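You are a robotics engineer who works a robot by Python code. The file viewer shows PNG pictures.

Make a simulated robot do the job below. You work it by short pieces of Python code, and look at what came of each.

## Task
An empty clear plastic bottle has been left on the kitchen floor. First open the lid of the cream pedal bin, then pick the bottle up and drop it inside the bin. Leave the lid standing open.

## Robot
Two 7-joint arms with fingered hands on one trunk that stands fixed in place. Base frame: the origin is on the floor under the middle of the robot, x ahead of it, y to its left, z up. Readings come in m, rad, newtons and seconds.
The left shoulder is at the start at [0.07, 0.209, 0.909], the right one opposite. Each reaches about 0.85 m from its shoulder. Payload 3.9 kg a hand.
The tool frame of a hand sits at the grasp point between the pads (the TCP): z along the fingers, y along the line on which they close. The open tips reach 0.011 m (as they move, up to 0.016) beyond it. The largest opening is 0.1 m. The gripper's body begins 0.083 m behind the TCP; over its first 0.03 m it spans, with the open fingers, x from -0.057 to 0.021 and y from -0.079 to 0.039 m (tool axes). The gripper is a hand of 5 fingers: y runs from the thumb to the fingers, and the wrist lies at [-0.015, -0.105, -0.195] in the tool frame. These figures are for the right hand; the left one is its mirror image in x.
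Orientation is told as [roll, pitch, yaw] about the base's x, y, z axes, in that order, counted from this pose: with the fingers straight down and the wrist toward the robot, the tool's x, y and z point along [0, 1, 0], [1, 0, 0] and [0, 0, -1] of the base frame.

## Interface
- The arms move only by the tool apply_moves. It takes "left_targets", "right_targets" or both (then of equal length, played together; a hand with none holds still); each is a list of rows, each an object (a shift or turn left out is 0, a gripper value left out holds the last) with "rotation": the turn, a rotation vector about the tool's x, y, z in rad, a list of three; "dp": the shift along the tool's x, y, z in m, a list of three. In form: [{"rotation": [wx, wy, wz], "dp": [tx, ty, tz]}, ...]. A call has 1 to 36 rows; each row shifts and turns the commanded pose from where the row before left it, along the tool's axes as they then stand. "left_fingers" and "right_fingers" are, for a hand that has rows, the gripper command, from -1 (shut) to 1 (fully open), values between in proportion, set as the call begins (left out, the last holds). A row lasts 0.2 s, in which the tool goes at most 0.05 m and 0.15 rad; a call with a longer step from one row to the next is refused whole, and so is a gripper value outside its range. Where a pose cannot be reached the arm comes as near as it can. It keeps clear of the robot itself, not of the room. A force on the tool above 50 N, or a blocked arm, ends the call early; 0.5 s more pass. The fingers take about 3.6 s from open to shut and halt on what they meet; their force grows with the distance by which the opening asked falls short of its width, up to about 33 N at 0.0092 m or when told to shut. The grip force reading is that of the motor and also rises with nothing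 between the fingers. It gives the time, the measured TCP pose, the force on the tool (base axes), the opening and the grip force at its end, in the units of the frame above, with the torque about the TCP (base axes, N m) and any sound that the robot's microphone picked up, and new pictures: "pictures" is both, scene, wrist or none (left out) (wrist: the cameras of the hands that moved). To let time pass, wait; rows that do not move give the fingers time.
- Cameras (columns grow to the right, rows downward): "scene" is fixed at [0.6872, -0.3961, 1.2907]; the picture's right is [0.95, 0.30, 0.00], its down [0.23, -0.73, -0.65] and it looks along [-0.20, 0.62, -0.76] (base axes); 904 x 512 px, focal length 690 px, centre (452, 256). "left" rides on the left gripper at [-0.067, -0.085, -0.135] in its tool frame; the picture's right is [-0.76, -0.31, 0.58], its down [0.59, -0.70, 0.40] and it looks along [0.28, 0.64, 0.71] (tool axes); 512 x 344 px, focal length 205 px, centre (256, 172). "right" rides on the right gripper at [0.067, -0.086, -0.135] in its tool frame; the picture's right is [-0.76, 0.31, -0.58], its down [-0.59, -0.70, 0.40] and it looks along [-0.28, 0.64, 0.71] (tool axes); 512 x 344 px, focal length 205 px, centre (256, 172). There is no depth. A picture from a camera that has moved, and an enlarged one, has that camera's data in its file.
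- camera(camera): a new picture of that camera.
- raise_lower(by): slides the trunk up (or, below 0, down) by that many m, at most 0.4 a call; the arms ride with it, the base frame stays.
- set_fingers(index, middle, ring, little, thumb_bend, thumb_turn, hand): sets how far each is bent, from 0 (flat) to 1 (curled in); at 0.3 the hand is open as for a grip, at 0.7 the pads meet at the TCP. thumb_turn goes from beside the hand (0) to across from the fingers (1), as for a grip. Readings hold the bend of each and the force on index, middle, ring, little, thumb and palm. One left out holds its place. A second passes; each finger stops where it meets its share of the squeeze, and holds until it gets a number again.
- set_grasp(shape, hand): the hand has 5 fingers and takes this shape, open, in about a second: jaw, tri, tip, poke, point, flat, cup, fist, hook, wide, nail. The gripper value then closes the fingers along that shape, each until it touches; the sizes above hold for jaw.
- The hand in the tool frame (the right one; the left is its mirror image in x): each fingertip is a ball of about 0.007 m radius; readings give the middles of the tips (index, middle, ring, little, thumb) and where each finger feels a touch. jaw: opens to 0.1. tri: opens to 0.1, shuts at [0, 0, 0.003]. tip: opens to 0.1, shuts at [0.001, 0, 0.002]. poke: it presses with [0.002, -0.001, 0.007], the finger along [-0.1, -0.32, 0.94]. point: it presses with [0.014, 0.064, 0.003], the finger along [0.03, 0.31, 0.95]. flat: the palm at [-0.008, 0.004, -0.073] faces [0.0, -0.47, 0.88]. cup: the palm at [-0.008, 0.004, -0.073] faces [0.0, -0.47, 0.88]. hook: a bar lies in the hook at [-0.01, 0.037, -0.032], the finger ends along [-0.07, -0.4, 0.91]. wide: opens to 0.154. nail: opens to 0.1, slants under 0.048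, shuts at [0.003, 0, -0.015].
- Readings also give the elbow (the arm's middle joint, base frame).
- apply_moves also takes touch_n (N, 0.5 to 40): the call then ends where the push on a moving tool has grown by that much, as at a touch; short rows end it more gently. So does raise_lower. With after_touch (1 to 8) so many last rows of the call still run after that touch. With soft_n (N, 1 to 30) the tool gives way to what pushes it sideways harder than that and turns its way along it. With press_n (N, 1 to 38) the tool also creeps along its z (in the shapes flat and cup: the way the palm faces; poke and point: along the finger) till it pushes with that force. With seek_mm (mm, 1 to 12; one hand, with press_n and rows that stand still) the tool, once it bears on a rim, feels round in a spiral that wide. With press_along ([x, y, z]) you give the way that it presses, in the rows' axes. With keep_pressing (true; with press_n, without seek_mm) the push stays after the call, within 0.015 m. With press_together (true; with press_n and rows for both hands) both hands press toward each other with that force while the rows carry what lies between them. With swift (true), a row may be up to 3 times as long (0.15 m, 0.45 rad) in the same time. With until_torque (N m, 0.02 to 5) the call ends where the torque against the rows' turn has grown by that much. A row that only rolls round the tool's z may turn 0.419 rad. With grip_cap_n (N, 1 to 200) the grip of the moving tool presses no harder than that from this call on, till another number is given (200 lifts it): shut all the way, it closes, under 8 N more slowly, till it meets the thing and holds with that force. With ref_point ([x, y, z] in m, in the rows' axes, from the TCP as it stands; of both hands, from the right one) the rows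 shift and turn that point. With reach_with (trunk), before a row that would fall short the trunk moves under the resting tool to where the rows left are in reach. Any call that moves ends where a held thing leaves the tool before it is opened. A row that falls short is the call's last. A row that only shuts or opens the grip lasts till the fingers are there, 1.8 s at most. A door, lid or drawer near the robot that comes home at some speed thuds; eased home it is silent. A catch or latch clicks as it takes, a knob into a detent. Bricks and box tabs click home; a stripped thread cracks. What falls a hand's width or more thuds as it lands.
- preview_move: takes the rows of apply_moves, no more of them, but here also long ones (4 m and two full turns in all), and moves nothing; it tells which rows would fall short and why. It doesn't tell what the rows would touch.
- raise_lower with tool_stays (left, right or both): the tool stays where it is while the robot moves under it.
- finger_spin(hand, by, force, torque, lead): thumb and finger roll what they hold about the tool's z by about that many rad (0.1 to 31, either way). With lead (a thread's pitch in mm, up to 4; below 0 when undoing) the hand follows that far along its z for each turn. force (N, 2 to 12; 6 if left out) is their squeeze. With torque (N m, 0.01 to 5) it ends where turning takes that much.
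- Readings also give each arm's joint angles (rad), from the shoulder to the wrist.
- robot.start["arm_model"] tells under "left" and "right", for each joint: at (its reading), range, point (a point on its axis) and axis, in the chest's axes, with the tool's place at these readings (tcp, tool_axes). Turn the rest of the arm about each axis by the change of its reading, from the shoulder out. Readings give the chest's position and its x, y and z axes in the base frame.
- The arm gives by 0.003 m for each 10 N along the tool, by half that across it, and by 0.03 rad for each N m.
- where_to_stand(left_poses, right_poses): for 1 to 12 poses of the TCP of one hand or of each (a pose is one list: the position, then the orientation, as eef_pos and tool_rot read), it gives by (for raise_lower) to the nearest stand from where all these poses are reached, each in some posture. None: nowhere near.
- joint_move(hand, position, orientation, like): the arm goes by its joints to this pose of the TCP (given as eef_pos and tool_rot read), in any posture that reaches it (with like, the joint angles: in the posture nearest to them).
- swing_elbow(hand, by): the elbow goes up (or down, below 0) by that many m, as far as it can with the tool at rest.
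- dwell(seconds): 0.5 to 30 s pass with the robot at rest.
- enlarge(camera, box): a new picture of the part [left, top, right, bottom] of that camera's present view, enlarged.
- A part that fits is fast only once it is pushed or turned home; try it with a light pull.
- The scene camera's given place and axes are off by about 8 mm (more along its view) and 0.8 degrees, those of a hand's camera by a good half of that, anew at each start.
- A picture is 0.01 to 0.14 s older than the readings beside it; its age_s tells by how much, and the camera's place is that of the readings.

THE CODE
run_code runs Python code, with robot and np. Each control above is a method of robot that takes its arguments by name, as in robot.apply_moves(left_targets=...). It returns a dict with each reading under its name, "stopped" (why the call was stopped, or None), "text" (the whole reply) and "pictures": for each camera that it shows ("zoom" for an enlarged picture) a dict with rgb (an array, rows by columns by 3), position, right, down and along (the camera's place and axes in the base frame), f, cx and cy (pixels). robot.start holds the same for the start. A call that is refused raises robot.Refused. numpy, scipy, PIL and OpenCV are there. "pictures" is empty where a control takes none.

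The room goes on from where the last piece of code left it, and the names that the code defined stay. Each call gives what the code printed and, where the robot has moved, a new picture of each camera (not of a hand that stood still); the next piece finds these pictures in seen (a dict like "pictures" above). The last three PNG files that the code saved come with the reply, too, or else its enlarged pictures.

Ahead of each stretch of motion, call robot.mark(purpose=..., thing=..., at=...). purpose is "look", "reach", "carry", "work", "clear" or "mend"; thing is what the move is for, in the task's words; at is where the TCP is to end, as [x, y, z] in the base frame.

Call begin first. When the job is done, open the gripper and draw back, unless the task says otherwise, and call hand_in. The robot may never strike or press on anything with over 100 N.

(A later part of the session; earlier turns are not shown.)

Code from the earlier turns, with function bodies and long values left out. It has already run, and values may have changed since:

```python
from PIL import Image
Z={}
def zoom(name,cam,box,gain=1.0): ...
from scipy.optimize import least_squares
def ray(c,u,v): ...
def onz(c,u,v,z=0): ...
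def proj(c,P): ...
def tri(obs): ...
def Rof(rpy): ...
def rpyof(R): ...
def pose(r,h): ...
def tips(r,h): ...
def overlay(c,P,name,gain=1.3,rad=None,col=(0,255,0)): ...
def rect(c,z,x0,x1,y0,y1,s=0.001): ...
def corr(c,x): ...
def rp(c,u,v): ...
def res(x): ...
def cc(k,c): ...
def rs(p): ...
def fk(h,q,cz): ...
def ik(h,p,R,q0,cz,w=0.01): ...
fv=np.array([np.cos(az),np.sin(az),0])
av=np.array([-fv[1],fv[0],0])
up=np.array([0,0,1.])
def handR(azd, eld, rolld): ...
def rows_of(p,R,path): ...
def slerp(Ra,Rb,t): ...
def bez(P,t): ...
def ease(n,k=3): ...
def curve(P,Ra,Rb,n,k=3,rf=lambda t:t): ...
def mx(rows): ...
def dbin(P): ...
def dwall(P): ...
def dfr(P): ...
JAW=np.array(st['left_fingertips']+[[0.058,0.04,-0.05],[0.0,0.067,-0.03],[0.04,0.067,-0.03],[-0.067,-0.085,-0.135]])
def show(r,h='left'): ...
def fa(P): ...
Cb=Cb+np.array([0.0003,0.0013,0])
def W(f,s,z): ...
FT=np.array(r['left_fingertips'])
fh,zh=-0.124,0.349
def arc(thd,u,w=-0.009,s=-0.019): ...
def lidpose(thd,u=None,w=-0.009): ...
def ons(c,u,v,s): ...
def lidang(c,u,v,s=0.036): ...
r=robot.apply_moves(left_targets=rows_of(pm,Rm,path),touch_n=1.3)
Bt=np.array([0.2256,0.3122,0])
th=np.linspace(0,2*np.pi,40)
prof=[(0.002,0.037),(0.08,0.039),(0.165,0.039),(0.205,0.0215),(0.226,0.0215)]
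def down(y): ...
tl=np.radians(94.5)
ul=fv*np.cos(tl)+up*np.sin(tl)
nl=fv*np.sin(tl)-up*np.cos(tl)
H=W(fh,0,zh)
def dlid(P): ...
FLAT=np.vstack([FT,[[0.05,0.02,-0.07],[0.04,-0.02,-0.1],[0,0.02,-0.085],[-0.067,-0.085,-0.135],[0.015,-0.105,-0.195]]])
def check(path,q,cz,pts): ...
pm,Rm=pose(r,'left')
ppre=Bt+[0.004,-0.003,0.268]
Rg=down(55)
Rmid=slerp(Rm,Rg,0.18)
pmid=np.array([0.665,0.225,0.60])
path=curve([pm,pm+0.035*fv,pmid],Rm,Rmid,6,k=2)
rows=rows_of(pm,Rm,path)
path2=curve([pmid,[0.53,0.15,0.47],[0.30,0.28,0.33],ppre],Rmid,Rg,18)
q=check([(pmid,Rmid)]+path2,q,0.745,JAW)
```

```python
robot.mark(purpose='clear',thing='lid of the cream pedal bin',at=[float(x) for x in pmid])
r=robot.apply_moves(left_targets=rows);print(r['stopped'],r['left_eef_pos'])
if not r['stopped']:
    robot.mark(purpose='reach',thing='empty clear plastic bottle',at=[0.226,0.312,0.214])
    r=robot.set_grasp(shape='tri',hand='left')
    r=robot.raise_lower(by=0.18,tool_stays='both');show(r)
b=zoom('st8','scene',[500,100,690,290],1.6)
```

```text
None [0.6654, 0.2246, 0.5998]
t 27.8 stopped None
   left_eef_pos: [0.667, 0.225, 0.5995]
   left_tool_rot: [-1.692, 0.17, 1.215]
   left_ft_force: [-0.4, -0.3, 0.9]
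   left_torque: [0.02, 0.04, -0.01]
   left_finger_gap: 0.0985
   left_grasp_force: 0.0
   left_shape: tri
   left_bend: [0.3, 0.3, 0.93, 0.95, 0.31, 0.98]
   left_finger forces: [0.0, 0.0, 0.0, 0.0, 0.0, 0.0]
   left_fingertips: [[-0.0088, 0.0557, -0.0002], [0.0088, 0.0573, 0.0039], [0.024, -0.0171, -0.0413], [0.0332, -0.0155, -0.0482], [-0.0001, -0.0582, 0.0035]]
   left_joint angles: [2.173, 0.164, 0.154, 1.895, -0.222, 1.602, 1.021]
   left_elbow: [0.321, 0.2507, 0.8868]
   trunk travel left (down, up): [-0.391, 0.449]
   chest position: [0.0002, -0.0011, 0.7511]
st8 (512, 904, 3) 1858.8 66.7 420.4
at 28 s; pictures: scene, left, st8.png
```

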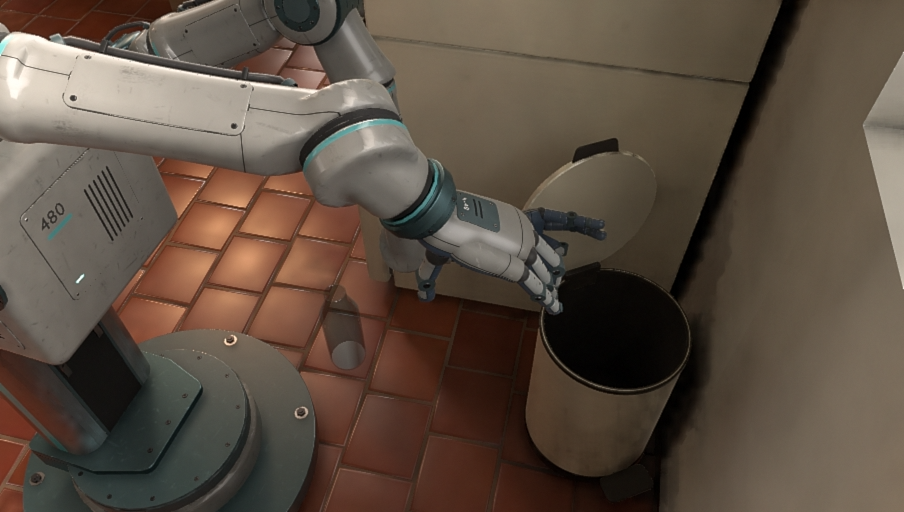

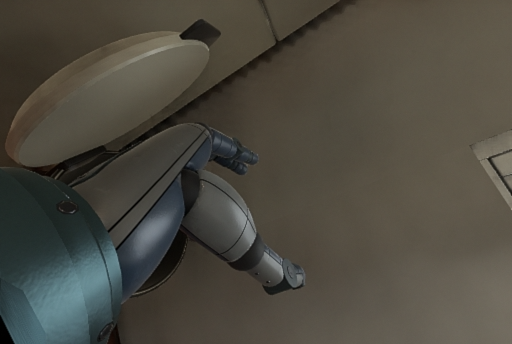

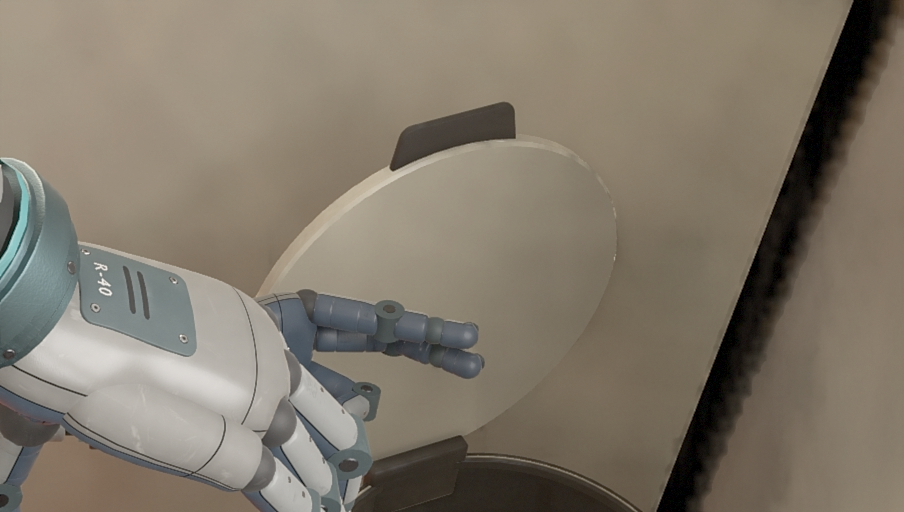

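```python
pm,Rm=pose(r,'left')
ppre=Bt+[0.003,-0.002,0.262]
path2=curve([pm,[0.53,0.15,0.47],[0.29,0.28,0.33],ppre],Rm,Rg,18)
rows=rows_of(pm,Rm,path2);print(mx(rows))
pv=robot.preview_move(left_targets=rows_of(pm,Rm,path2+[(Bt+[0,0,0.214],Rg)]));print(pv['text'])
if 'every row is in reach' in pv['text']:
    r=robot.apply_moves(left_targets=rows,left_fingers=0.5);show(r)
    a=zoom('lb1','left',[210,110,400,320],1.6);Image.open('lb1.png').resize((1024,688),Image.BICUBIC).save('lb1.png')
    b=zoom('sb3','scene',[280,230,400,380],1.3)
```

```text
(np.float64(0.035796128849026915), np.float64(0.10837106589188945))
every row is in reach
left fingertips at the last pose, as now bent (base frame): [[0.265, 0.354, 0.213], [0.25, 0.365, 0.209], [0.195, 0.313, 0.254], [0.188, 0.321, 0.261], [0.191, 0.266, 0.21]]
t 31.8 stopped None
   left_eef_pos: [0.2284, 0.3119, 0.2601]
   left_tool_rot: [-0.004, 0.0, 0.951]
   left_ft_force: [-0.1, 0.2, -0.6]
   left_torque: [0.03, -0.05, 0.02]
   left_finger_gap: 0.076
   left_grasp_force: 0.0
   left_shape: tri
   left_bend: [0.4, 0.4, 0.94, 0.96, 0.39, 0.99]
   left_finger forces: [0.0, 0.0, 0.0, 0.1, 0.0, 0.0]
   left_fingertips: [[-0.0091, 0.0438, 0.0024], [0.0083, 0.0451, 0.0038], [0.024, -0.0171, -0.0413], [0.0336, -0.0155, -0.0487], [0.0002, -0.0452, 0.003]]
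   left_joint angles: [1.58, -0.108, -0.122, 2.328, 0.108, 1.333, 0.414]
   left_elbow: [0.3571, 0.1784, 0.7237]
   left joints allow a turn about the tool's z of: [0.524, -5.061]
   trunk travel left (down, up): [-0.391, 0.449]
   chest position: [0.0, -0.0009, 0.7478]
lb1 (344, 512, 3) 336.0 175.7 101.6
sb3 (512, 904, 3) 2354.5 834.3 88.7
at 32 s; pictures: scene, left, lb1.png, sb3.png
```

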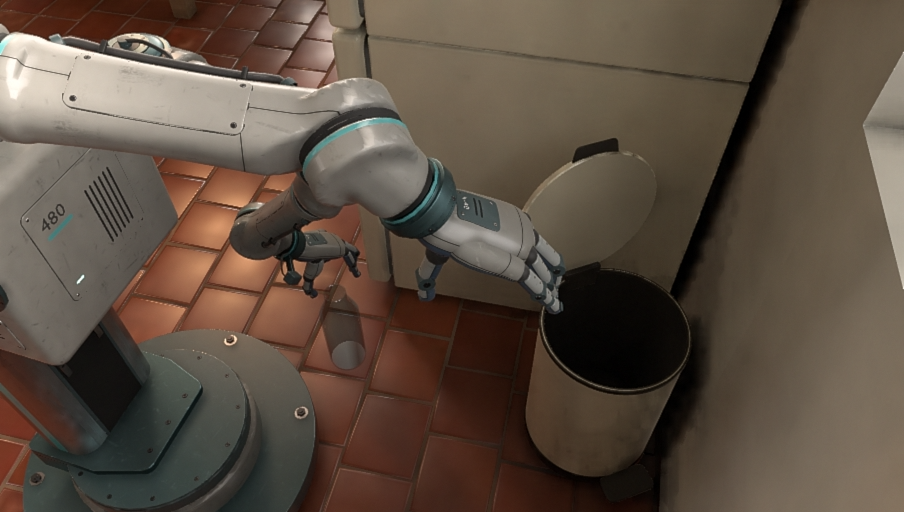

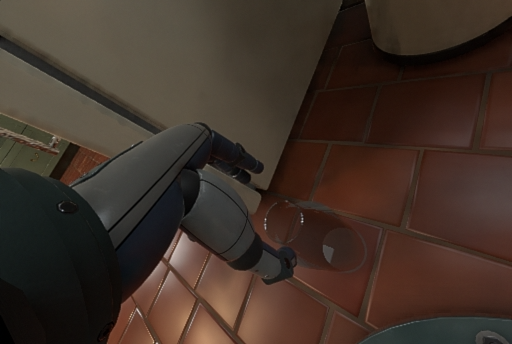

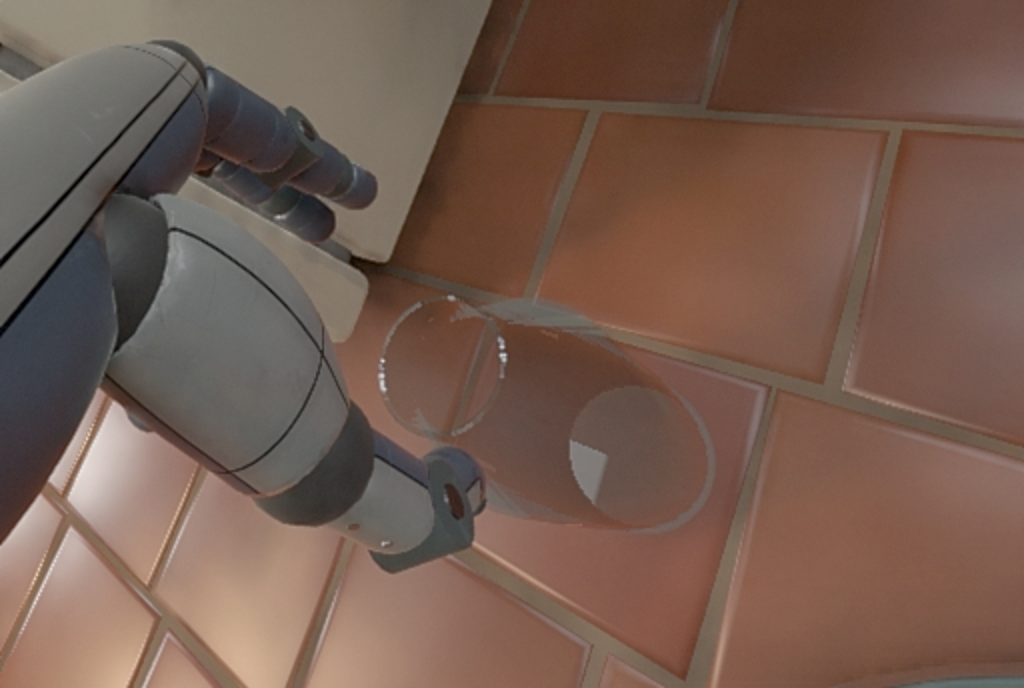

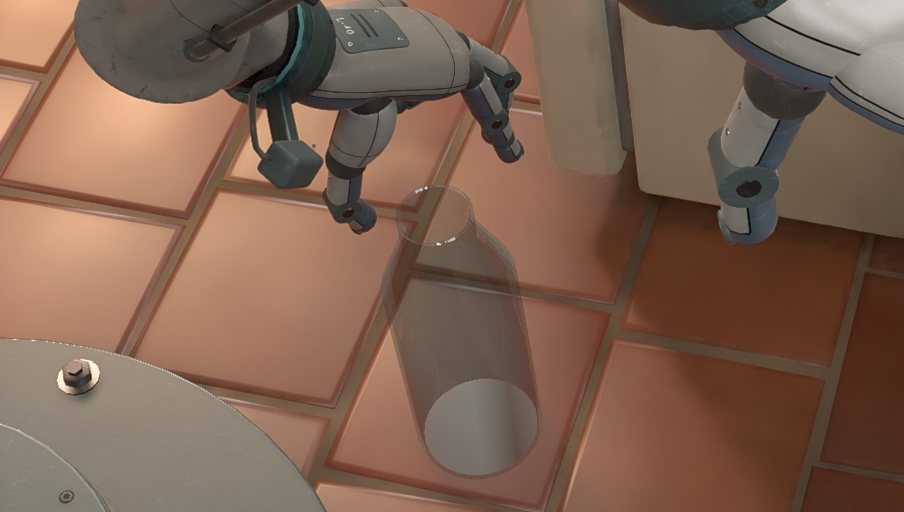

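```python
lb=cc('l',Z['lb1']);s3=cc('s',Z['sb3'])
ol=[(u/2,v/2) for u,v in [(381,378),(392,332),(420,305),(452,297),(485,312),(504,355),(494,402),(458,432),(420,432),(392,412)]]
os_=[(397,217),(423,187),(448,186),(474,212),(452,240),(438,245)]
def rs(p): return [np.linalg.norm(onz(c,u,v,p[2])[:2]-p[:2])-p[3] for c,q in ((lb,ol),(s3,os_)) for u,v in q]
s=least_squares(rs,[.226,.312,.226,.021]);print(s.x,np.round(s.fun,4))
print('base',onz(lb,642/2,460/2,0.002))
print(proj(s3,tips(r,'left')),proj(lb,tips(r,'left'))*2)
mouth=s.x
overlay(lb,np.vstack([np.c_[mouth[0]+rr*np.cos(th),mouth[1]+rr*np.sin(th),0*th+z] for z,rr in prof[:-1]+[(mouth[2],mouth[3])]]),'lb1o',gain=1.6);Image.open('lb1o.png').resize((1024,688),Image.BICUBIC).save('lb1o.png')
```

```text
[0.2225 0.3149 0.2204 0.0214] [-0.0005 -0.0008 -0.0009 -0.0003  0.0001  0.0002  0.0006  0.     -0.0005
 -0.0002 -0.0002  0.0012  0.0008  0.0011 -0.0005 -0.0002]
base [0.2213 0.3087 0.002 ]
[[508.7253 154.7467]
 [494.691  136.1977]
 [372.3751 119.1962]
 [364.0546  98.3524]
 [361.6803 221.1848]] [[362.229  181.9394]
 [321.0578 214.0095]
 [219.2559 387.3347]
 [160.722  396.957 ]
 [459.045  482.6301]]
at 32 s; pictures: lb1o.png
```

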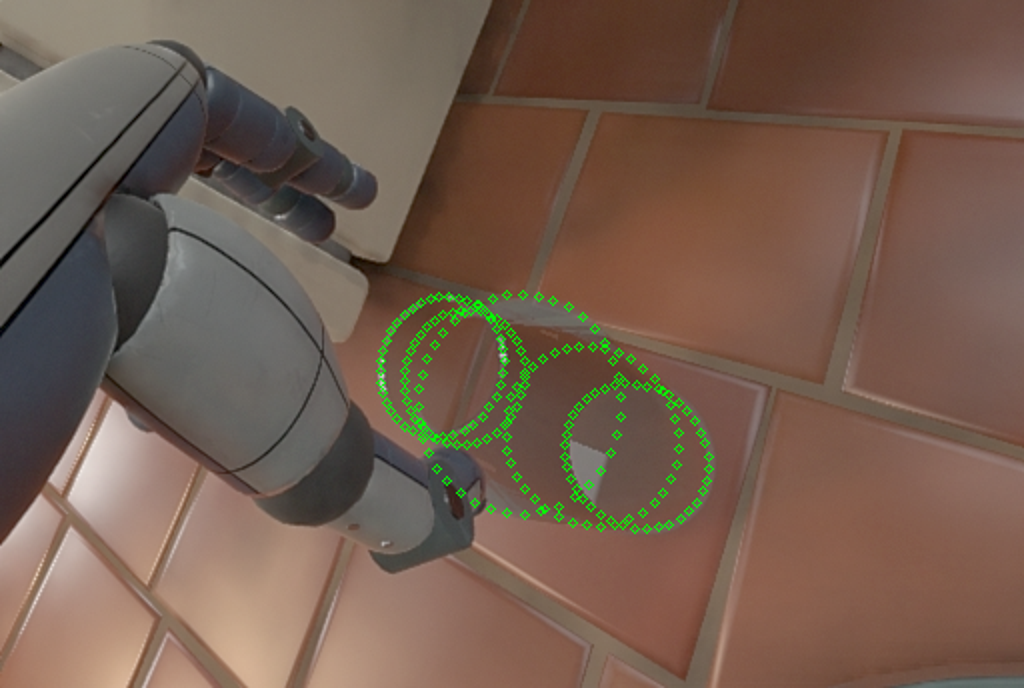

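```python
pm,Rm=pose(r,'left')
pg=np.array([0.2230,0.3141,0.2130])
robot.mark(purpose='reach',thing='empty clear plastic bottle',at=[float(x) for x in pg])
path=curve([pm,pg+[0,0,0.028],pg],Rm,Rg,5,k=2)
r=robot.apply_moves(left_targets=rows_of(pm,Rm,path),left_fingers=0.2);print(r['stopped'],r['left_eef_pos'],r['left_finger_gap'],r['left_finger forces'])
if not r['stopped'] and np.linalg.norm(np.array(r['left_eef_pos'])-pg)<0.004:
    r=robot.apply_moves(left_targets=[{'dp':[0,0,0]}],left_fingers=-1,grip_cap_n=6);show(r)
a=zoom('lb2','left',[190,110,380,320],1.6);Image.open('lb2.png').resize((1024,688),Image.BICUBIC).save('lb2.png')
b=zoom('sb4','scene',[280,250,400,380],1.3)
```

```text
None [0.2209, 0.3138, 0.2134] 0.0599 [0.0, 0.1, 0.1, 0.0, 0.1, 0.1]
t 35.6 stopped None
   left_eef_pos: [0.2209, 0.3137, 0.2135]
   left_tool_rot: [0.002, -0.001, 0.962]
   left_ft_force: [-0.2, 0.1, -0.4]
   left_mean force: [0.04, 0.19, 0.17]
   left_torque: [0.0, 0.0, -0.03]
   left_finger_gap: 0.0335
   left_grasp_force: 4.0
   left_shape: tri
   left_bend: [0.58, 0.59, 0.97, 1.0, 0.53, 1.0]
   left_finger forces: [3.3, 1.9, 0.0, 0.1, 5.2, 0.0]
   left_fingertips: [[-0.0086, 0.0224, 0.0042], [0.0087, 0.0212, 0.0043], [0.023, -0.0181, -0.0468], [0.0316, -0.0183, -0.0555], [-0.0004, -0.0299, 0.0036]]
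   left_touch: [[-0.0078, 0.0176, 0.0041], [0.0064, 0.0155, 0.0037], -, -, [-0.0007, -0.0238, 0.0032]]
   left_joint angles: [1.426, -0.089, -0.115, 2.162, 0.145, 1.325, 0.391]
   left_elbow: [0.348, 0.1865, 0.678]
   left joints allow a turn about the tool's z of: [0.698, -4.014]
   trunk travel left (down, up): [-0.391, 0.449]
   chest position: [0.0, -0.0009, 0.7478]
lb2 (344, 512, 3) 336.0 208.5 101.6
sb4 (512, 904, 3) 2716.8 893.1 23.6
at 36 s; pictures: scene, left, lb2.png, sb4.png
```

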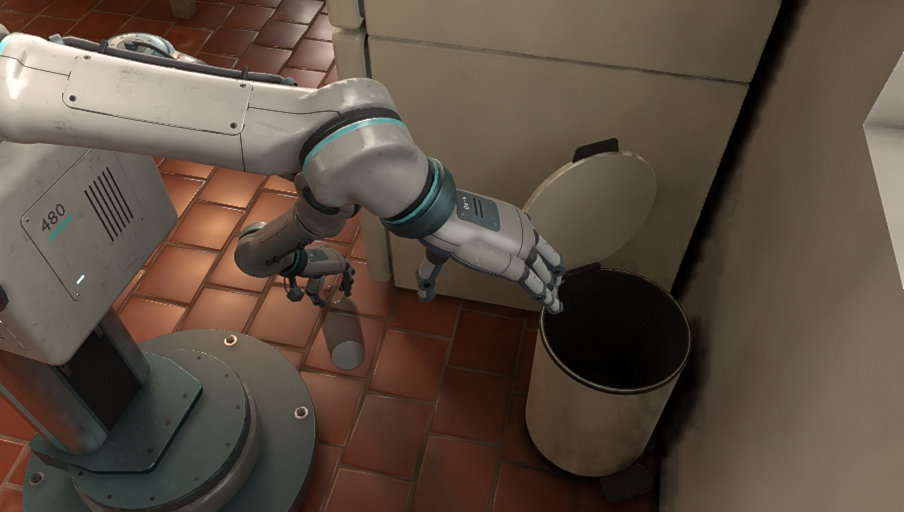

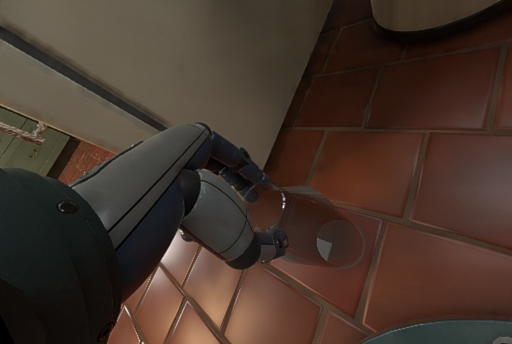

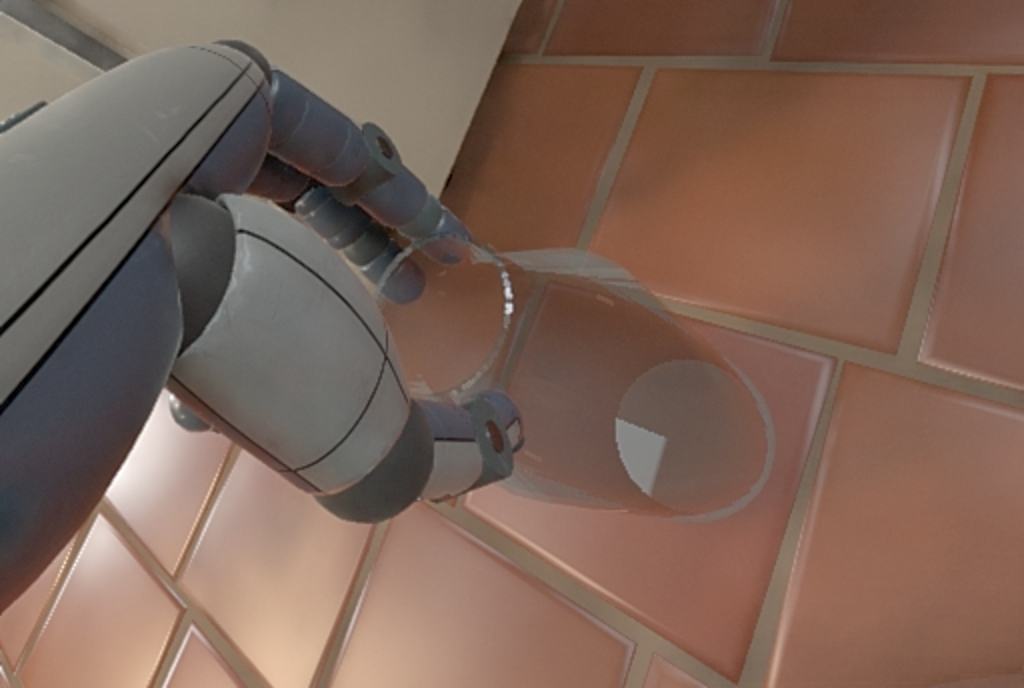

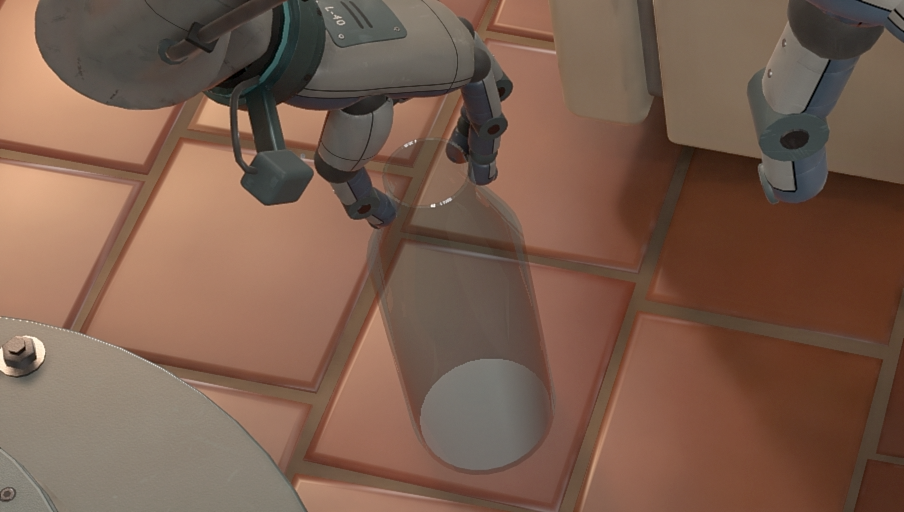

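```python
t8=np.linspace(0,2*np.pi,16,endpoint=False)
BOT=np.vstack([np.c_[0.04*np.cos(t8),0.04*np.sin(t8)-0.003,0*t8+z] for z in (0.05,0.09,0.13,0.17,0.215)])
ALL=np.vstack([BOT,JAW,[[0.015,-0.105,-0.195]]])
def dbin(P):
    P=np.atleast_2d(P);dr=np.abs(np.linalg.norm(P[:,:2]-Cb[:2],axis=1)-0.121)-0.006;dz=np.maximum(P[:,2]-0.349,0)
    return np.hypot(np.maximum(dr,0),dz)
pm,Rm=pose(r,'left');Rd=down(25)
ptop=np.array([0.738,0.295,0.595])
path=curve([pm,pm+[0.0,0,0.09],[0.46,0.22,0.40],[0.47,0.13,0.68],[0.66,0.24,0.64],ptop],Rm,Rd,26,k=4)
rows=rows_of(pm,Rm,path);print(mx(rows))
pdrop=np.array([0.74,0.30,0.33])
pathd=curve([ptop,pdrop],Rd,Rd,10)
q=check(path+pathd,np.array(r['left_joint angles']),0.7478,ALL)
print(robot.preview_move(left_targets=rows_of(pm,Rm,path+pathd))['text'])
```

```text
(np.float64(0.03198791407315601), np.float64(0.022855362295884103))
[0.222 0.313 0.221] [ 1.45 -0.09 -0.12  2.19  0.13  1.33  0.4 ] 0.0 elb [0.35 0.19 0.68] lid 0.349 0.313 bin 0.36 fr 0.1
[0.226 0.311 0.237] [ 1.5  -0.1  -0.12  2.24  0.13  1.33  0.39] 0.0 elb [0.35 0.18 0.7 ] lid 0.337 0.319 bin 0.355 fr 0.1
[0.238 0.306 0.257] [ 1.59 -0.12 -0.11  2.31  0.13  1.31  0.38] 0.0 elb [0.36 0.18 0.72] lid 0.317 0.329 bin 0.344 fr 0.11
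[0.257 0.298 0.282] [ 1.72 -0.13 -0.09  2.37  0.16  1.26  0.35] 0.0 elb [0.36 0.17 0.76] lid 0.289 0.342 bin 0.323 fr 0.12
[0.276 0.289 0.305] [ 1.85 -0.14 -0.06  2.42  0.21  1.19  0.31] 0.0 elb [0.35 0.17 0.8 ] lid 0.261 0.352 bin 0.301 fr 0.13
[0.297 0.279 0.328] [ 1.98 -0.15 -0.03  2.46  0.27  1.11  0.26] 0.0 elb [0.34 0.17 0.83] lid 0.234 0.357 bin 0.28 fr 0.14
[0.317 0.27  0.351] [ 2.11 -0.16  0.    2.49  0.34  1.01  0.2 ] 0.0 elb [0.33 0.16 0.87] lid 0.208 0.355 bin 0.26 fr 0.16
[0.337 0.26  0.373] [ 2.24 -0.17  0.04  2.5   0.43  0.91  0.14] 0.0 elb [0.31 0.16 0.9 ] lid 0.184 0.347 bin 0.242 fr 0.17
[0.357 0.251 0.396] [ 2.36 -0.18  0.06  2.5   0.53  0.8   0.07] 0.0 elb [0.29 0.15 0.93] lid 0.162 0.339 bin 0.225 fr 0.18
[0.378 0.242 0.42 ] [ 2.47 -0.21  0.08  2.49  0.65  0.68 -0.01] 0.0 elb [0.27 0.15 0.95] lid 0.142 0.334 bin 0.211 fr 0.19
[0.398 0.234 0.443] [ 2.58 -0.25  0.1   2.47  0.79  0.55 -0.09] 0.0 elb [0.24 0.13 0.97] lid 0.127 0.33 bin 0.193 fr 0.2
[0.418 0.226 0.466] [ 2.67 -0.32  0.09  2.43  0.95  0.4  -0.17] 0.0 elb [0.22 0.12 0.98] lid 0.116 0.328 bin 0.174 fr 0.21
[0.439 0.22  0.49 ] [ 2.74 -0.4   0.08  2.38  1.18  0.24 -0.33] 0.0 elb [0.2  0.09 0.98] lid 0.107 0.327 bin 0.156 fr 0.22
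[0.461 0.214 0.513] [ 2.78 -0.28  0.09  2.33  1.51  0.31 -0.81] 0.0 elb [0.2  0.13 1.  ] lid 0.1 0.327 bin 0.137 fr 0.23
[0.483 0.21  0.535] [ 2.8  -0.16  0.11  2.25  1.65  0.42 -1.12] 0.0 elb [0.19 0.16 1.01] lid 0.094 0.328 bin 0.117 fr 0.23
[0.507 0.208 0.557] [ 2.8  -0.07  0.13  2.17  1.73  0.51 -1.34] 0.0 elb [0.19 0.19 1.01] lid 0.092 0.328 bin 0.097 fr 0.24
[0.532 0.209 0.577] [ 2.78  0.    0.14  2.08  1.78  0.58 -1.52] 0.0 elb [0.2  0.21 1.01] lid 0.092 0.328 bin 0.075 fr 0.24
[0.558 0.212 0.594] [ 2.75  0.06  0.16  1.97  1.82  0.64 -1.68] 0.0 elb [0.21 0.22 1.  ] lid 0.084 0.326 bin 0.057 fr 0.24
[0.586 0.218 0.608] [ 2.7   0.11  0.17  1.85  1.85  0.69 -1.82] 0.0 elb [0.22 0.24 1.  ] lid 0.078 0.318 bin 0.048 fr 0.24
[0.616 0.228 0.616] [ 2.64  0.16  0.18  1.73  1.87  0.72 -1.95] 0.0 elb [0.23 0.25 0.98] lid 0.077 0.304 bin 0.052 fr 0.23
[0.645 0.24  0.62 ] [ 2.56  0.2   0.19  1.59  1.89  0.75 -2.07] 0.0 elb [0.25 0.26 0.97] lid 0.078 0.287 bin 0.056 fr 0.22
[0.673 0.255 0.618] [ 2.47  0.23  0.21  1.45  1.91  0.77 -2.19] 0.0 elb [0.27 0.27 0.95] lid 0.083 0.268 bin 0.054 fr 0.21
[0.7   0.27  0.611] [ 2.37  0.27  0.24  1.3   1.93  0.78 -2.31] 0.0 elb [0.29 0.28 0.93] lid 0.087 0.248 bin 0.049 fr 0.19
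[0.72  0.283 0.604] [ 2.28  0.29  0.27  1.18  1.95  0.8  -2.4 ] 0.0 elb [0.3  0.28 0.91] lid 0.089 0.232 bin 0.053 fr 0.18
[0.732 0.291 0.598] [ 2.22  0.3   0.29  1.1   1.97  0.81 -2.47] 0.0 elb [0.31 0.28 0.89] lid 0.09 0.221 bin 0.06 fr 0.18
[0.738 0.295 0.595] [ 2.19  0.3   0.3   1.05  1.97  0.81 -2.5 ] 0.0 elb [0.31 0.29 0.89] lid 0.09 0.216 bin 0.064 fr 0.17
[0.738 0.295 0.584] [ 2.17  0.3   0.3   1.06  1.97  0.79 -2.48] 0.0 elb [0.31 0.29 0.88] lid 0.089 0.207 bin 0.06 fr 0.17
[0.738 0.296 0.562] [ 2.14  0.3   0.29  1.06  1.96  0.74 -2.43] 0.0 elb [0.32 0.28 0.87] lid 0.087 0.191 bin 0.057 fr 0.17
[0.738 0.296 0.529] [ 2.08  0.29  0.27  1.06  1.95  0.68 -2.37] 0.0 elb [0.33 0.28 0.86] lid 0.088 0.168 bin 0.057 fr 0.17
[0.739 0.297 0.496] [ 2.01  0.28  0.26  1.04  1.94  0.62 -2.31] 0.0 elb [0.33 0.28 0.84] lid 0.088 0.149 bin 0.058 fr 0.17
[0.739 0.298 0.462] [ 1.94  0.26  0.25  1.    1.93  0.57 -2.26] 0.0 elb [0.34 0.28 0.82] lid 0.088 0.136 bin 0.059 fr 0.17
[0.739 0.298 0.429] [ 1.85  0.25  0.25  0.95  1.93  0.53 -2.22] 0.0 elb [0.35 0.27 0.8 ] lid 0.086 0.121 bin 0.059 fr 0.17
[0.74  0.299 0.396] [ 1.76  0.24  0.25  0.87  1.93  0.5  -2.2 ] 0.0 elb [0.35 0.27 0.77] lid 0.086 0.107 bin 0.06 fr 0.17
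[0.74  0.299 0.363] [ 1.65  0.22  0.27  0.77  1.94  0.48 -2.21] 0.0 elb [0.35 0.26 0.74] lid 0.083 0.095 bin 0.048 fr 0.17
[0.74  0.3   0.341] [ 1.57  0.21  0.29  0.68  1.95  0.48 -2.24] 0.0 elb [0.35 0.26 0.72] lid 0.081 0.087 bin 0.047 fr 0.17
[0.74 0.3  0.33] [ 1.52  0.21  0.31  0.62  1.96  0.48 -2.26] 0.0 elb [0.35 0.26 0.7 ] lid 0.08 0.084 bin 0.047 fr 0.17
every row is in reach
left fingertips at the last pose, as now bent (base frame): [[0.765, 0.303, 0.327], [0.757, 0.319, 0.327], [0.716, 0.315, 0.378], [0.712, 0.323, 0.387], [0.715, 0.289, 0.328]]
at 36 s; pictures: scene
```

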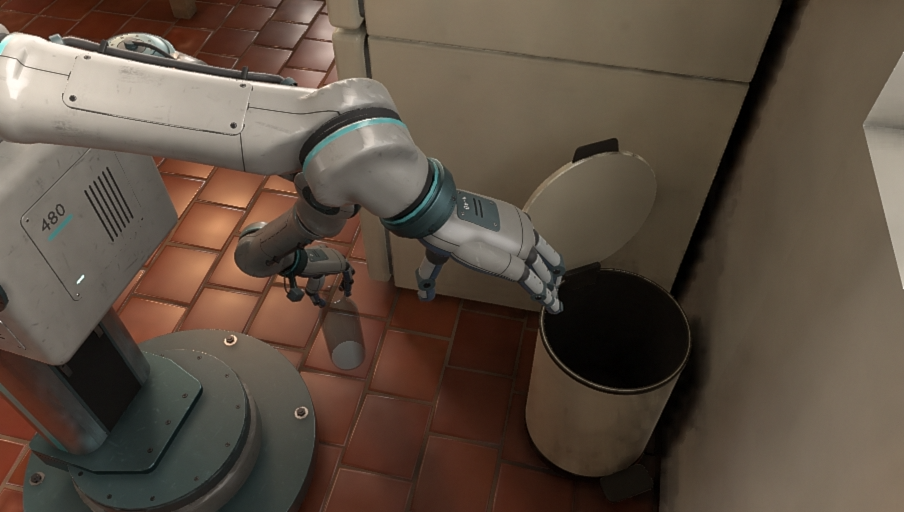

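```python
robot.mark(purpose='carry',thing='empty clear plastic bottle',at=[float(x) for x in pdrop])
r=robot.apply_moves(left_targets=rows);show(r)
b=zoom('sc1','scene',[500,100,740,400],1.6)
```

```text
t 41.3 stopped None
   left_eef_pos: [0.7409, 0.2975, 0.5962]
   left_tool_rot: [-0.001, -0.004, 0.439]
   left_ft_force: [0.4, -0.1, -1.7]
   left_torque: [0.0, 0.0, 0.0]
   left_finger_gap: 0.0339
   left_grasp_force: 5.7
   left_shape: tri
   left_bend: [0.58, 0.59, 1.0, 1.0, 0.55, 1.0]
   left_finger forces: [4.0, 2.6, 0.1, 0.0, 6.5, 0.1]
   left_fingertips: [[-0.0086, 0.0224, 0.0042], [0.0092, 0.0201, 0.0043], [0.0222, -0.0189, -0.0559], [0.0323, -0.0167, -0.063], [-0.001, -0.0306, 0.0032]]
   left_touch: [[-0.0075, 0.017, 0.0035], [0.0059, 0.0148, 0.0041], -, -, [-0.002, -0.0241, 0.0027]]
   left_joint angles: [2.175, 0.323, 0.337, 1.044, 1.925, 0.824, -2.494]
   left_elbow: [0.3131, 0.291, 0.8845]
   left joints allow a turn about the tool's z of: [0.349, -0.698]
   trunk travel left (down, up): [-0.391, 0.449]
   chest position: [-0.0003, 0.0003, 0.7496]
sc1 (512, 904, 3) 1177.3 165.3 266.2
at 41 s; pictures: scene, left, sc1.png
```

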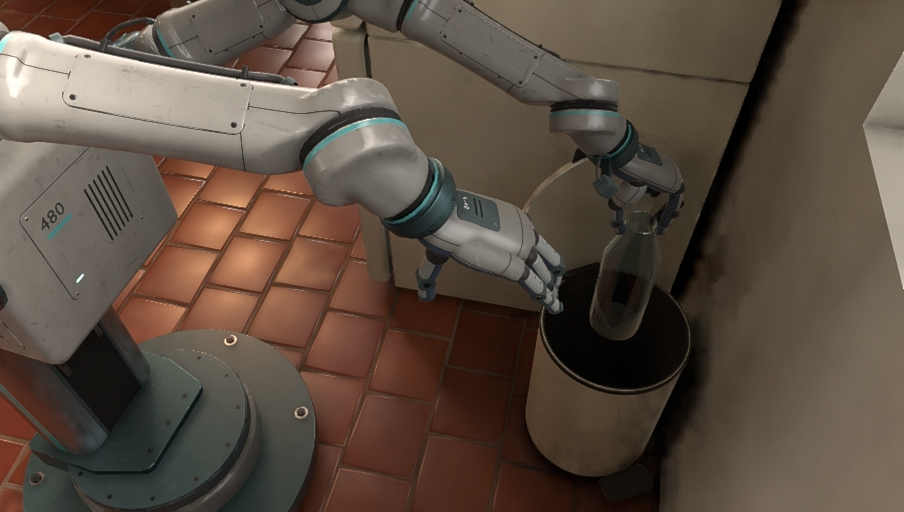

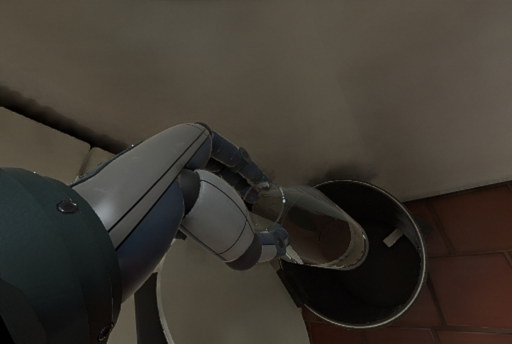

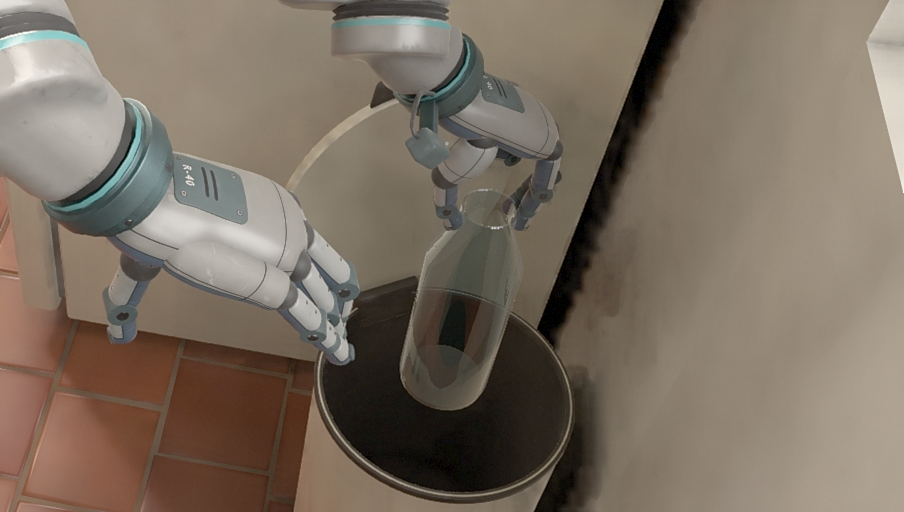

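```python
pm,Rm=pose(r,'left')
pdrop=np.array([0.737,0.294,0.305])
pathd=curve([pm,pdrop],Rm,Rd,11)
q=check(pathd[-3:],np.array(r['left_joint angles']),0.748,ALL)
rows=rows_of(pm,Rm,pathd)
pv=robot.preview_move(left_targets=rows);print(pv['text'])
if 'every row is in reach' in pv['text']:
    robot.mark(purpose='carry',thing='empty clear plastic bottle',at=[float(x) for x in pdrop])
    r=robot.apply_moves(left_targets=rows);show(r)
```

```text
[0.737 0.294 0.337] [ 1.57  0.21  0.3   0.7   1.89  0.48 -2.18] 0.0 elb [0.35 0.26 0.72] lid 0.084 0.09 bin 0.042 fr 0.17
[0.737 0.294 0.316] [ 1.47  0.2   0.33  0.59  1.92  0.48 -2.23] 0.0 elb [0.35 0.26 0.69] lid 0.082 0.084 bin 0.042 fr 0.17
[0.737 0.294 0.305] [ 1.42  0.19  0.36  0.51  1.93  0.49 -2.28] 0.0 elb [0.35 0.25 0.68] lid 0.081 0.082 bin 0.041 fr 0.17
every row is in reach
left fingertips at the last pose, as now bent (base frame): [[0.758, 0.294, 0.3], [0.749, 0.309, 0.3], [0.708, 0.306, 0.36], [0.706, 0.315, 0.367], [0.708, 0.279, 0.301]]
t 44.0 stopped None
   left_eef_pos: [0.7365, 0.2914, 0.3043]
   left_tool_rot: [0.001, 0.006, 0.437]
   left_ft_force: [0.2, 0.1, -1.9]
   left_torque: [0.03, -0.02, -0.01]
   left_finger_gap: 0.0338
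   left_grasp_force: 5.8
   left_shape: tri
   left_bend: [0.58, 0.59, 1.0, 1.0, 0.55, 1.0]
   left_finger forces: [3.9, 2.8, 0.0, 0.0, 6.6, 0.1]
   left_fingertips: [[-0.0086, 0.0224, 0.0042], [0.0092, 0.0201, 0.0043], [0.0222, -0.0189, -0.0559], [0.0323, -0.0167, -0.063], [-0.001, -0.0306, 0.0032]]
   left_touch: [[-0.008, 0.0169, 0.0038], [0.0058, 0.0152, 0.0035], -, -, [-0.0022, -0.0242, 0.0028]]
   left_joint angles: [1.41, 0.197, 0.401, 0.515, 1.878, 0.508, -2.265]
   left_elbow: [0.3473, 0.2539, 0.6771]
   left joints allow a turn about the tool's z of: [0.175, -0.175]
   trunk travel left (down, up): [-0.391, 0.449]
   chest position: [-0.0003, 0.0003, 0.7491]
at 44 s; pictures: scene, left
```

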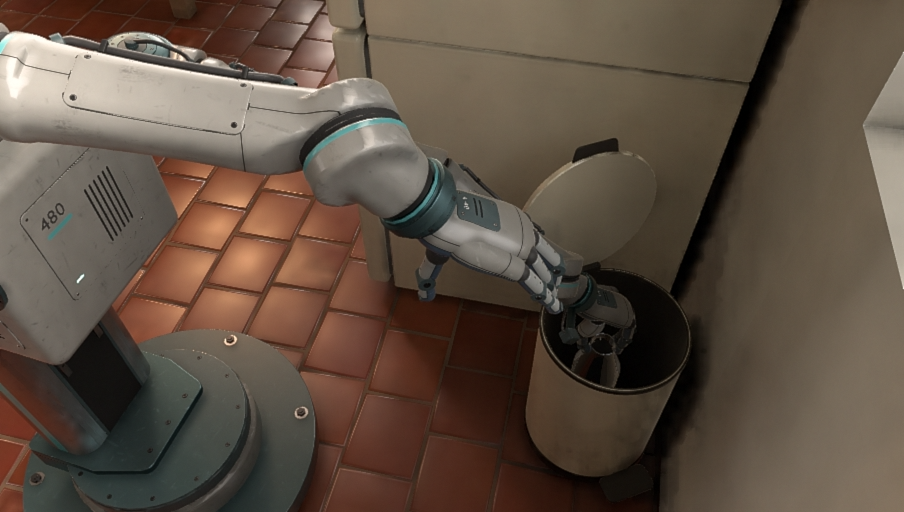

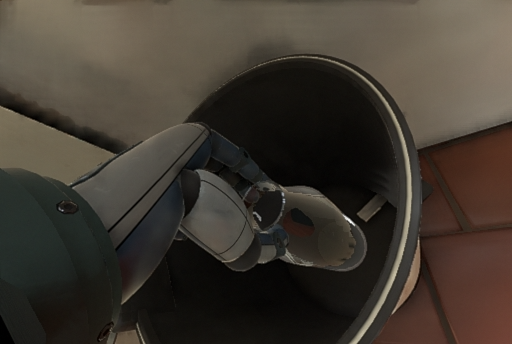

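```python
pend=np.array([0.62,0.19,0.53])
robot.mark(purpose='clear',thing='empty clear plastic bottle',at=[float(x) for x in pend])
r=robot.apply_moves(left_targets=[{'dp':[0,0,0]}],left_fingers=0.5);show(r)
a=zoom('lb5','left',[240,130,430,330],2.2);Image.open('lb5.png').resize((1024,688),Image.BICUBIC).save('lb5.png')
pm,Rm=pose(r,'left')
pathu=curve([pm,pm+[0,0,0.12],[0.72,0.27,0.50],pend],Rm,Rd,11)
q=check(pathu,np.array(r['left_joint angles']),0.748,np.vstack([JAW,[[0.015,-0.105,-0.195]]]))
rows=rows_of(pm,Rm,pathu);print(mx(rows),robot.preview_move(left_targets=rows)['text'])
```

```text
t 45.5 stopped None
   left_eef_pos: [0.736, 0.2917, 0.3038]
   left_tool_rot: [0.0, 0.004, 0.437]
   left_ft_force: [-0.1, 0.0, -0.7]
   left_mean force: [0.14, -0.03, -0.39]
   left_torque: [-0.01, 0.0, -0.01]
   left_finger_gap: 0.0752
   left_grasp_force: 0.1
   left_shape: tri
   left_bend: [0.4, 0.4, 0.94, 0.96, 0.4, 0.99]
   left_finger forces: [0.0, 0.0, 0.0, 0.0, 0.0, 0.0]
   left_fingertips: [[-0.0092, 0.0441, 0.0033], [0.0085, 0.0439, 0.004], [0.0239, -0.0166, -0.0418], [0.034, -0.0153, -0.0498], [0.0002, -0.046, 0.003]]
   left_joint angles: [1.41, 0.197, 0.403, 0.511, 1.878, 0.508, -2.267]
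   left_elbow: [0.3473, 0.2539, 0.6771]
   left joints allow a turn about the tool's z of: [0.175, -0.175]
   trunk travel left (down, up): [-0.391, 0.449]
   chest position: [-0.0004, 0.0002, 0.7491]
lb5 (344, 512, 3) 352.8 120.1 72.2
[0.736 0.292 0.315] [ 1.47  0.21  0.37  0.6   1.86  0.5  -2.22] 0.0 elb [0.35 0.26 0.69] lid 0.083 0.086 bin 0.039 fr 0.18
[0.735 0.291 0.338] [ 1.57  0.22  0.33  0.72  1.83  0.49 -2.15] 0.0 elb [0.35 0.26 0.72] lid 0.085 0.092 bin 0.038 fr 0.18
[0.733 0.289 0.371] [ 1.7   0.24  0.3   0.86  1.81  0.5  -2.1 ] 0.0 elb [0.35 0.27 0.76] lid 0.088 0.104 bin 0.04 fr 0.18
[0.729 0.284 0.404] [ 1.83  0.24  0.27  0.99  1.79  0.51 -2.07] 0.0 elb [0.35 0.27 0.79] lid 0.092 0.121 bin 0.06 fr 0.18
[0.721 0.276 0.436] [ 1.94  0.24  0.24  1.11  1.77  0.53 -2.03] 0.0 elb [0.34 0.27 0.82] lid 0.096 0.139 bin 0.086 fr 0.19
[0.708 0.264 0.465] [ 2.06  0.23  0.22  1.24  1.75  0.54 -1.98] 0.0 elb [0.33 0.27 0.86] lid 0.099 0.162 bin 0.113 fr 0.2
[0.691 0.249 0.489] [ 2.17  0.2   0.2   1.37  1.73  0.55 -1.91] 0.0 elb [0.32 0.26 0.88] lid 0.102 0.188 bin 0.137 fr 0.22
[0.669 0.23  0.507] [ 2.28  0.17  0.19  1.5   1.71  0.55 -1.83] 0.0 elb [0.31 0.25 0.91] lid 0.105 0.216 bin 0.16 fr 0.23
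[0.645 0.21  0.521] [ 2.37  0.12  0.18  1.62  1.68  0.55 -1.73] 0.0 elb [0.29 0.24 0.93] lid 0.106 0.243 bin 0.17 fr 0.25
[0.629 0.197 0.527] [ 2.42  0.09  0.19  1.7   1.67  0.55 -1.67] 0.0 elb [0.28 0.23 0.95] lid 0.109 0.26 bin 0.174 fr 0.26
[0.62 0.19 0.53] [ 2.45  0.08  0.19  1.73  1.66  0.55 -1.64] 0.0 elb [0.28 0.23 0.95] lid 0.111 0.269 bin 0.177 fr 0.27
(np.float64(0.03377064095450555), np.float64(0.00045059364597798893)) every row is in reach
left fingertips at the last pose, as now bent (base frame): [[0.662, 0.202, 0.527], [0.655, 0.217, 0.526], [0.593, 0.206, 0.572], [0.59, 0.214, 0.58], [0.577, 0.172, 0.527]]
at 45 s; pictures: scene, left, lb5.png
```

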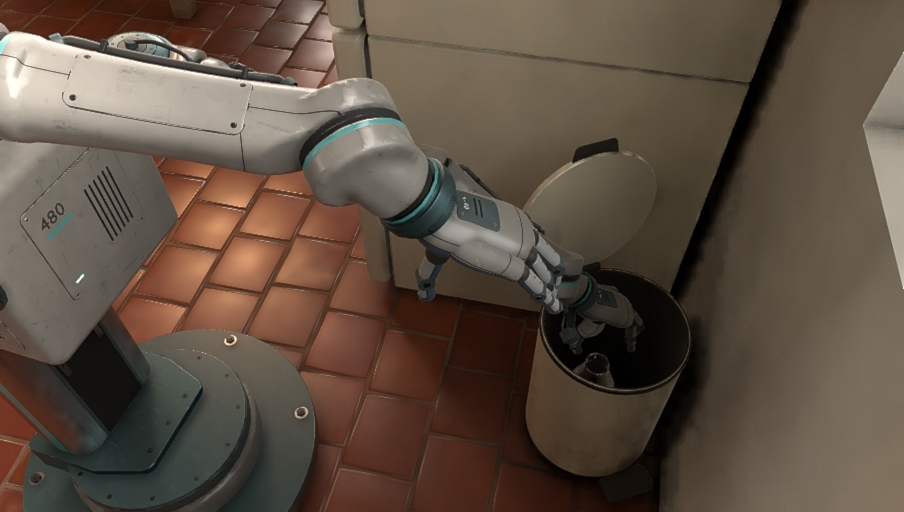

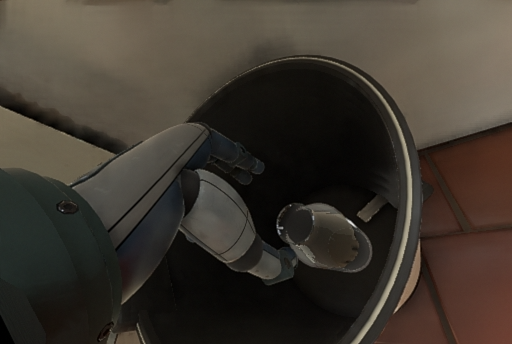

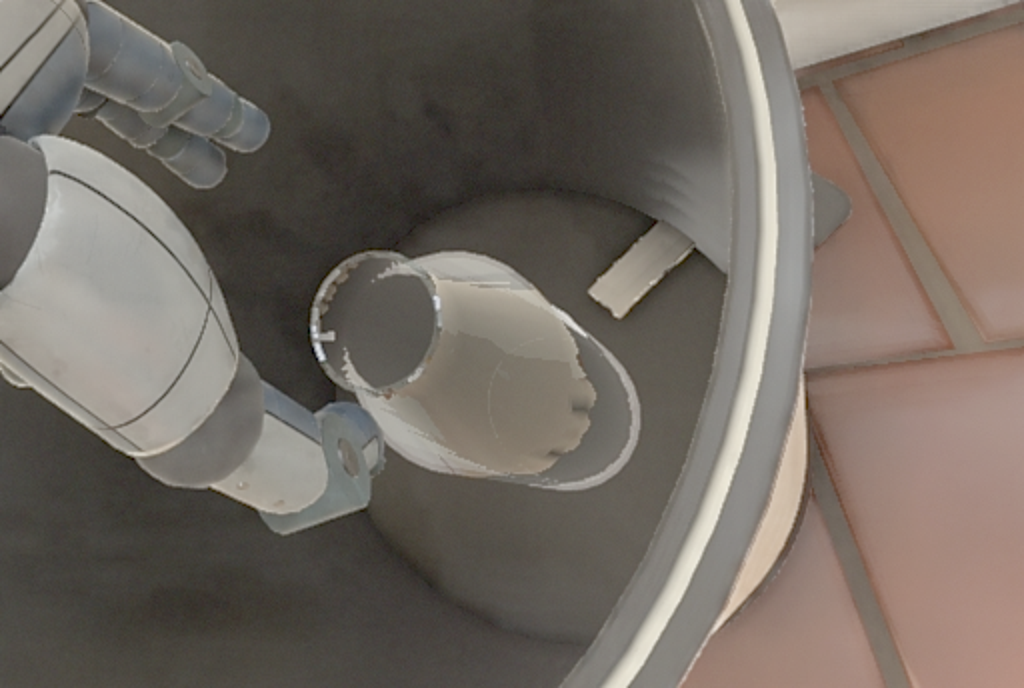

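```python
r=robot.apply_moves(left_targets=rows,left_fingers=1);show(r)
b=zoom('st9','scene',[500,100,690,290],1.6)
b=zoom('sfin','scene',[500,240,740,512],1.5)
```

```text
t 48.1 stopped None
   left_eef_pos: [0.6172, 0.1915, 0.5306]
   left_tool_rot: [0.002, 0.002, 0.439]
   left_ft_force: [0.3, -0.5, 0.0]
   left_torque: [-0.03, 0.01, 0.02]
   left_finger_gap: 0.0996
   left_grasp_force: 0.0
   left_shape: tri
   left_bend: [0.3, 0.3, 0.94, 0.96, 0.29, 0.98]
   left_finger forces: [0.0, 0.0, 0.1, 0.0, 0.1, 0.0]
   left_fingertips: [[-0.0092, 0.0553, 0.0001], [0.0086, 0.0572, 0.0029], [0.0239, -0.0172, -0.0406], [0.0326, -0.0161, -0.0493], [0.0002, -0.0571, 0.0027]]
   left_joint angles: [2.466, 0.016, 0.141, 1.74, 1.765, 0.487, -1.653]
   left_elbow: [0.2737, 0.2093, 0.9553]
   left joints allow a turn about the tool's z of: [0.524, -1.92]
   trunk travel left (down, up): [-0.391, 0.449]
   chest position: [0.0009, 0.0013, 0.7473]
st9 (512, 904, 3) 1858.8 66.7 420.4
sfin (512, 904, 3) 1298.5 135.8 30.1
at 48 s; pictures: scene, left, st9.png, sfin.png
```

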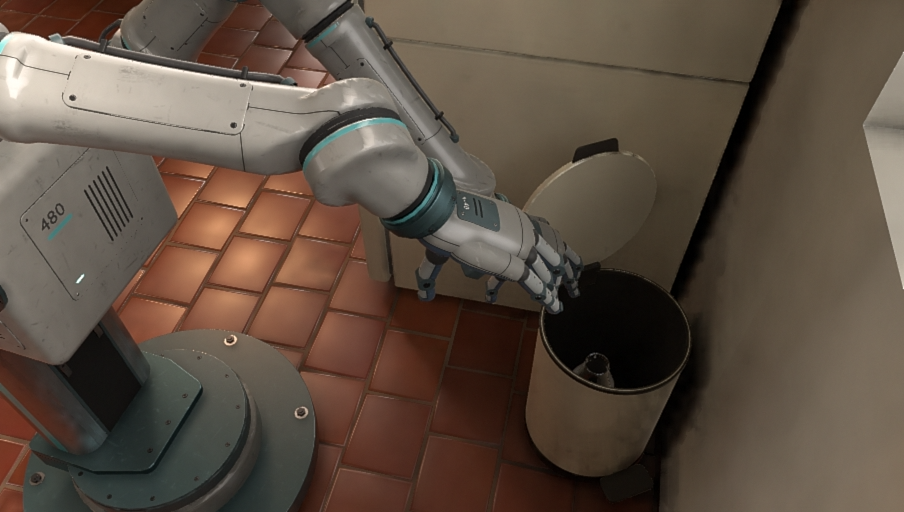

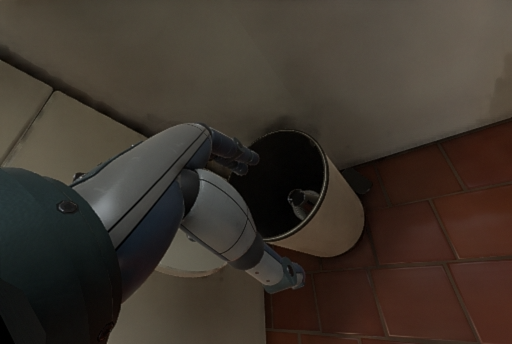

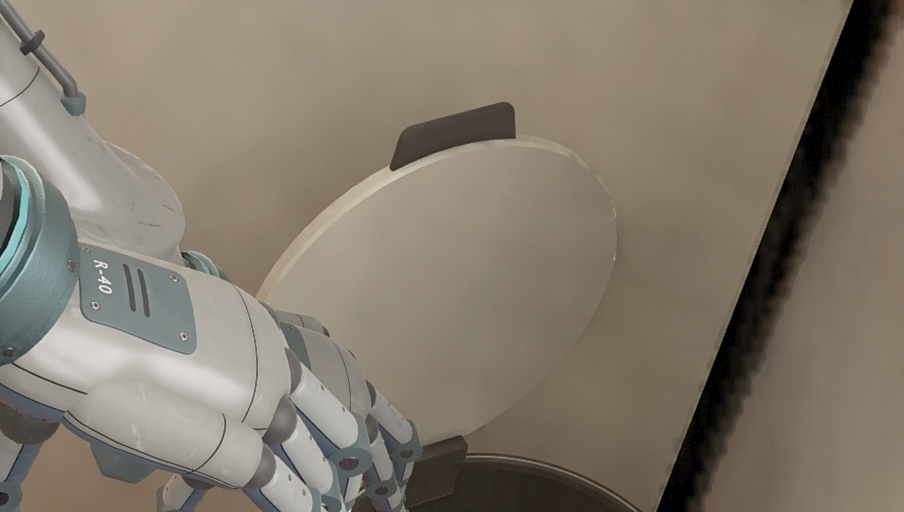

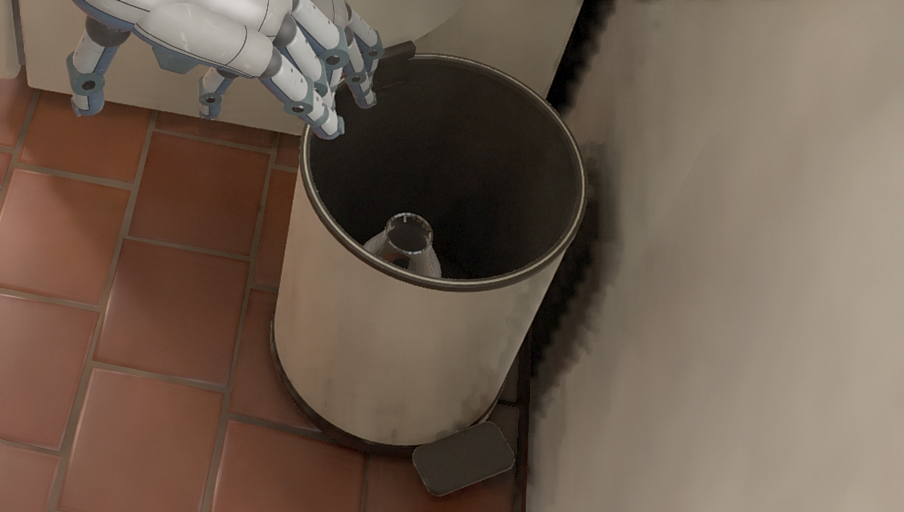

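Request:
hand_in()

```text
Handed in.
```

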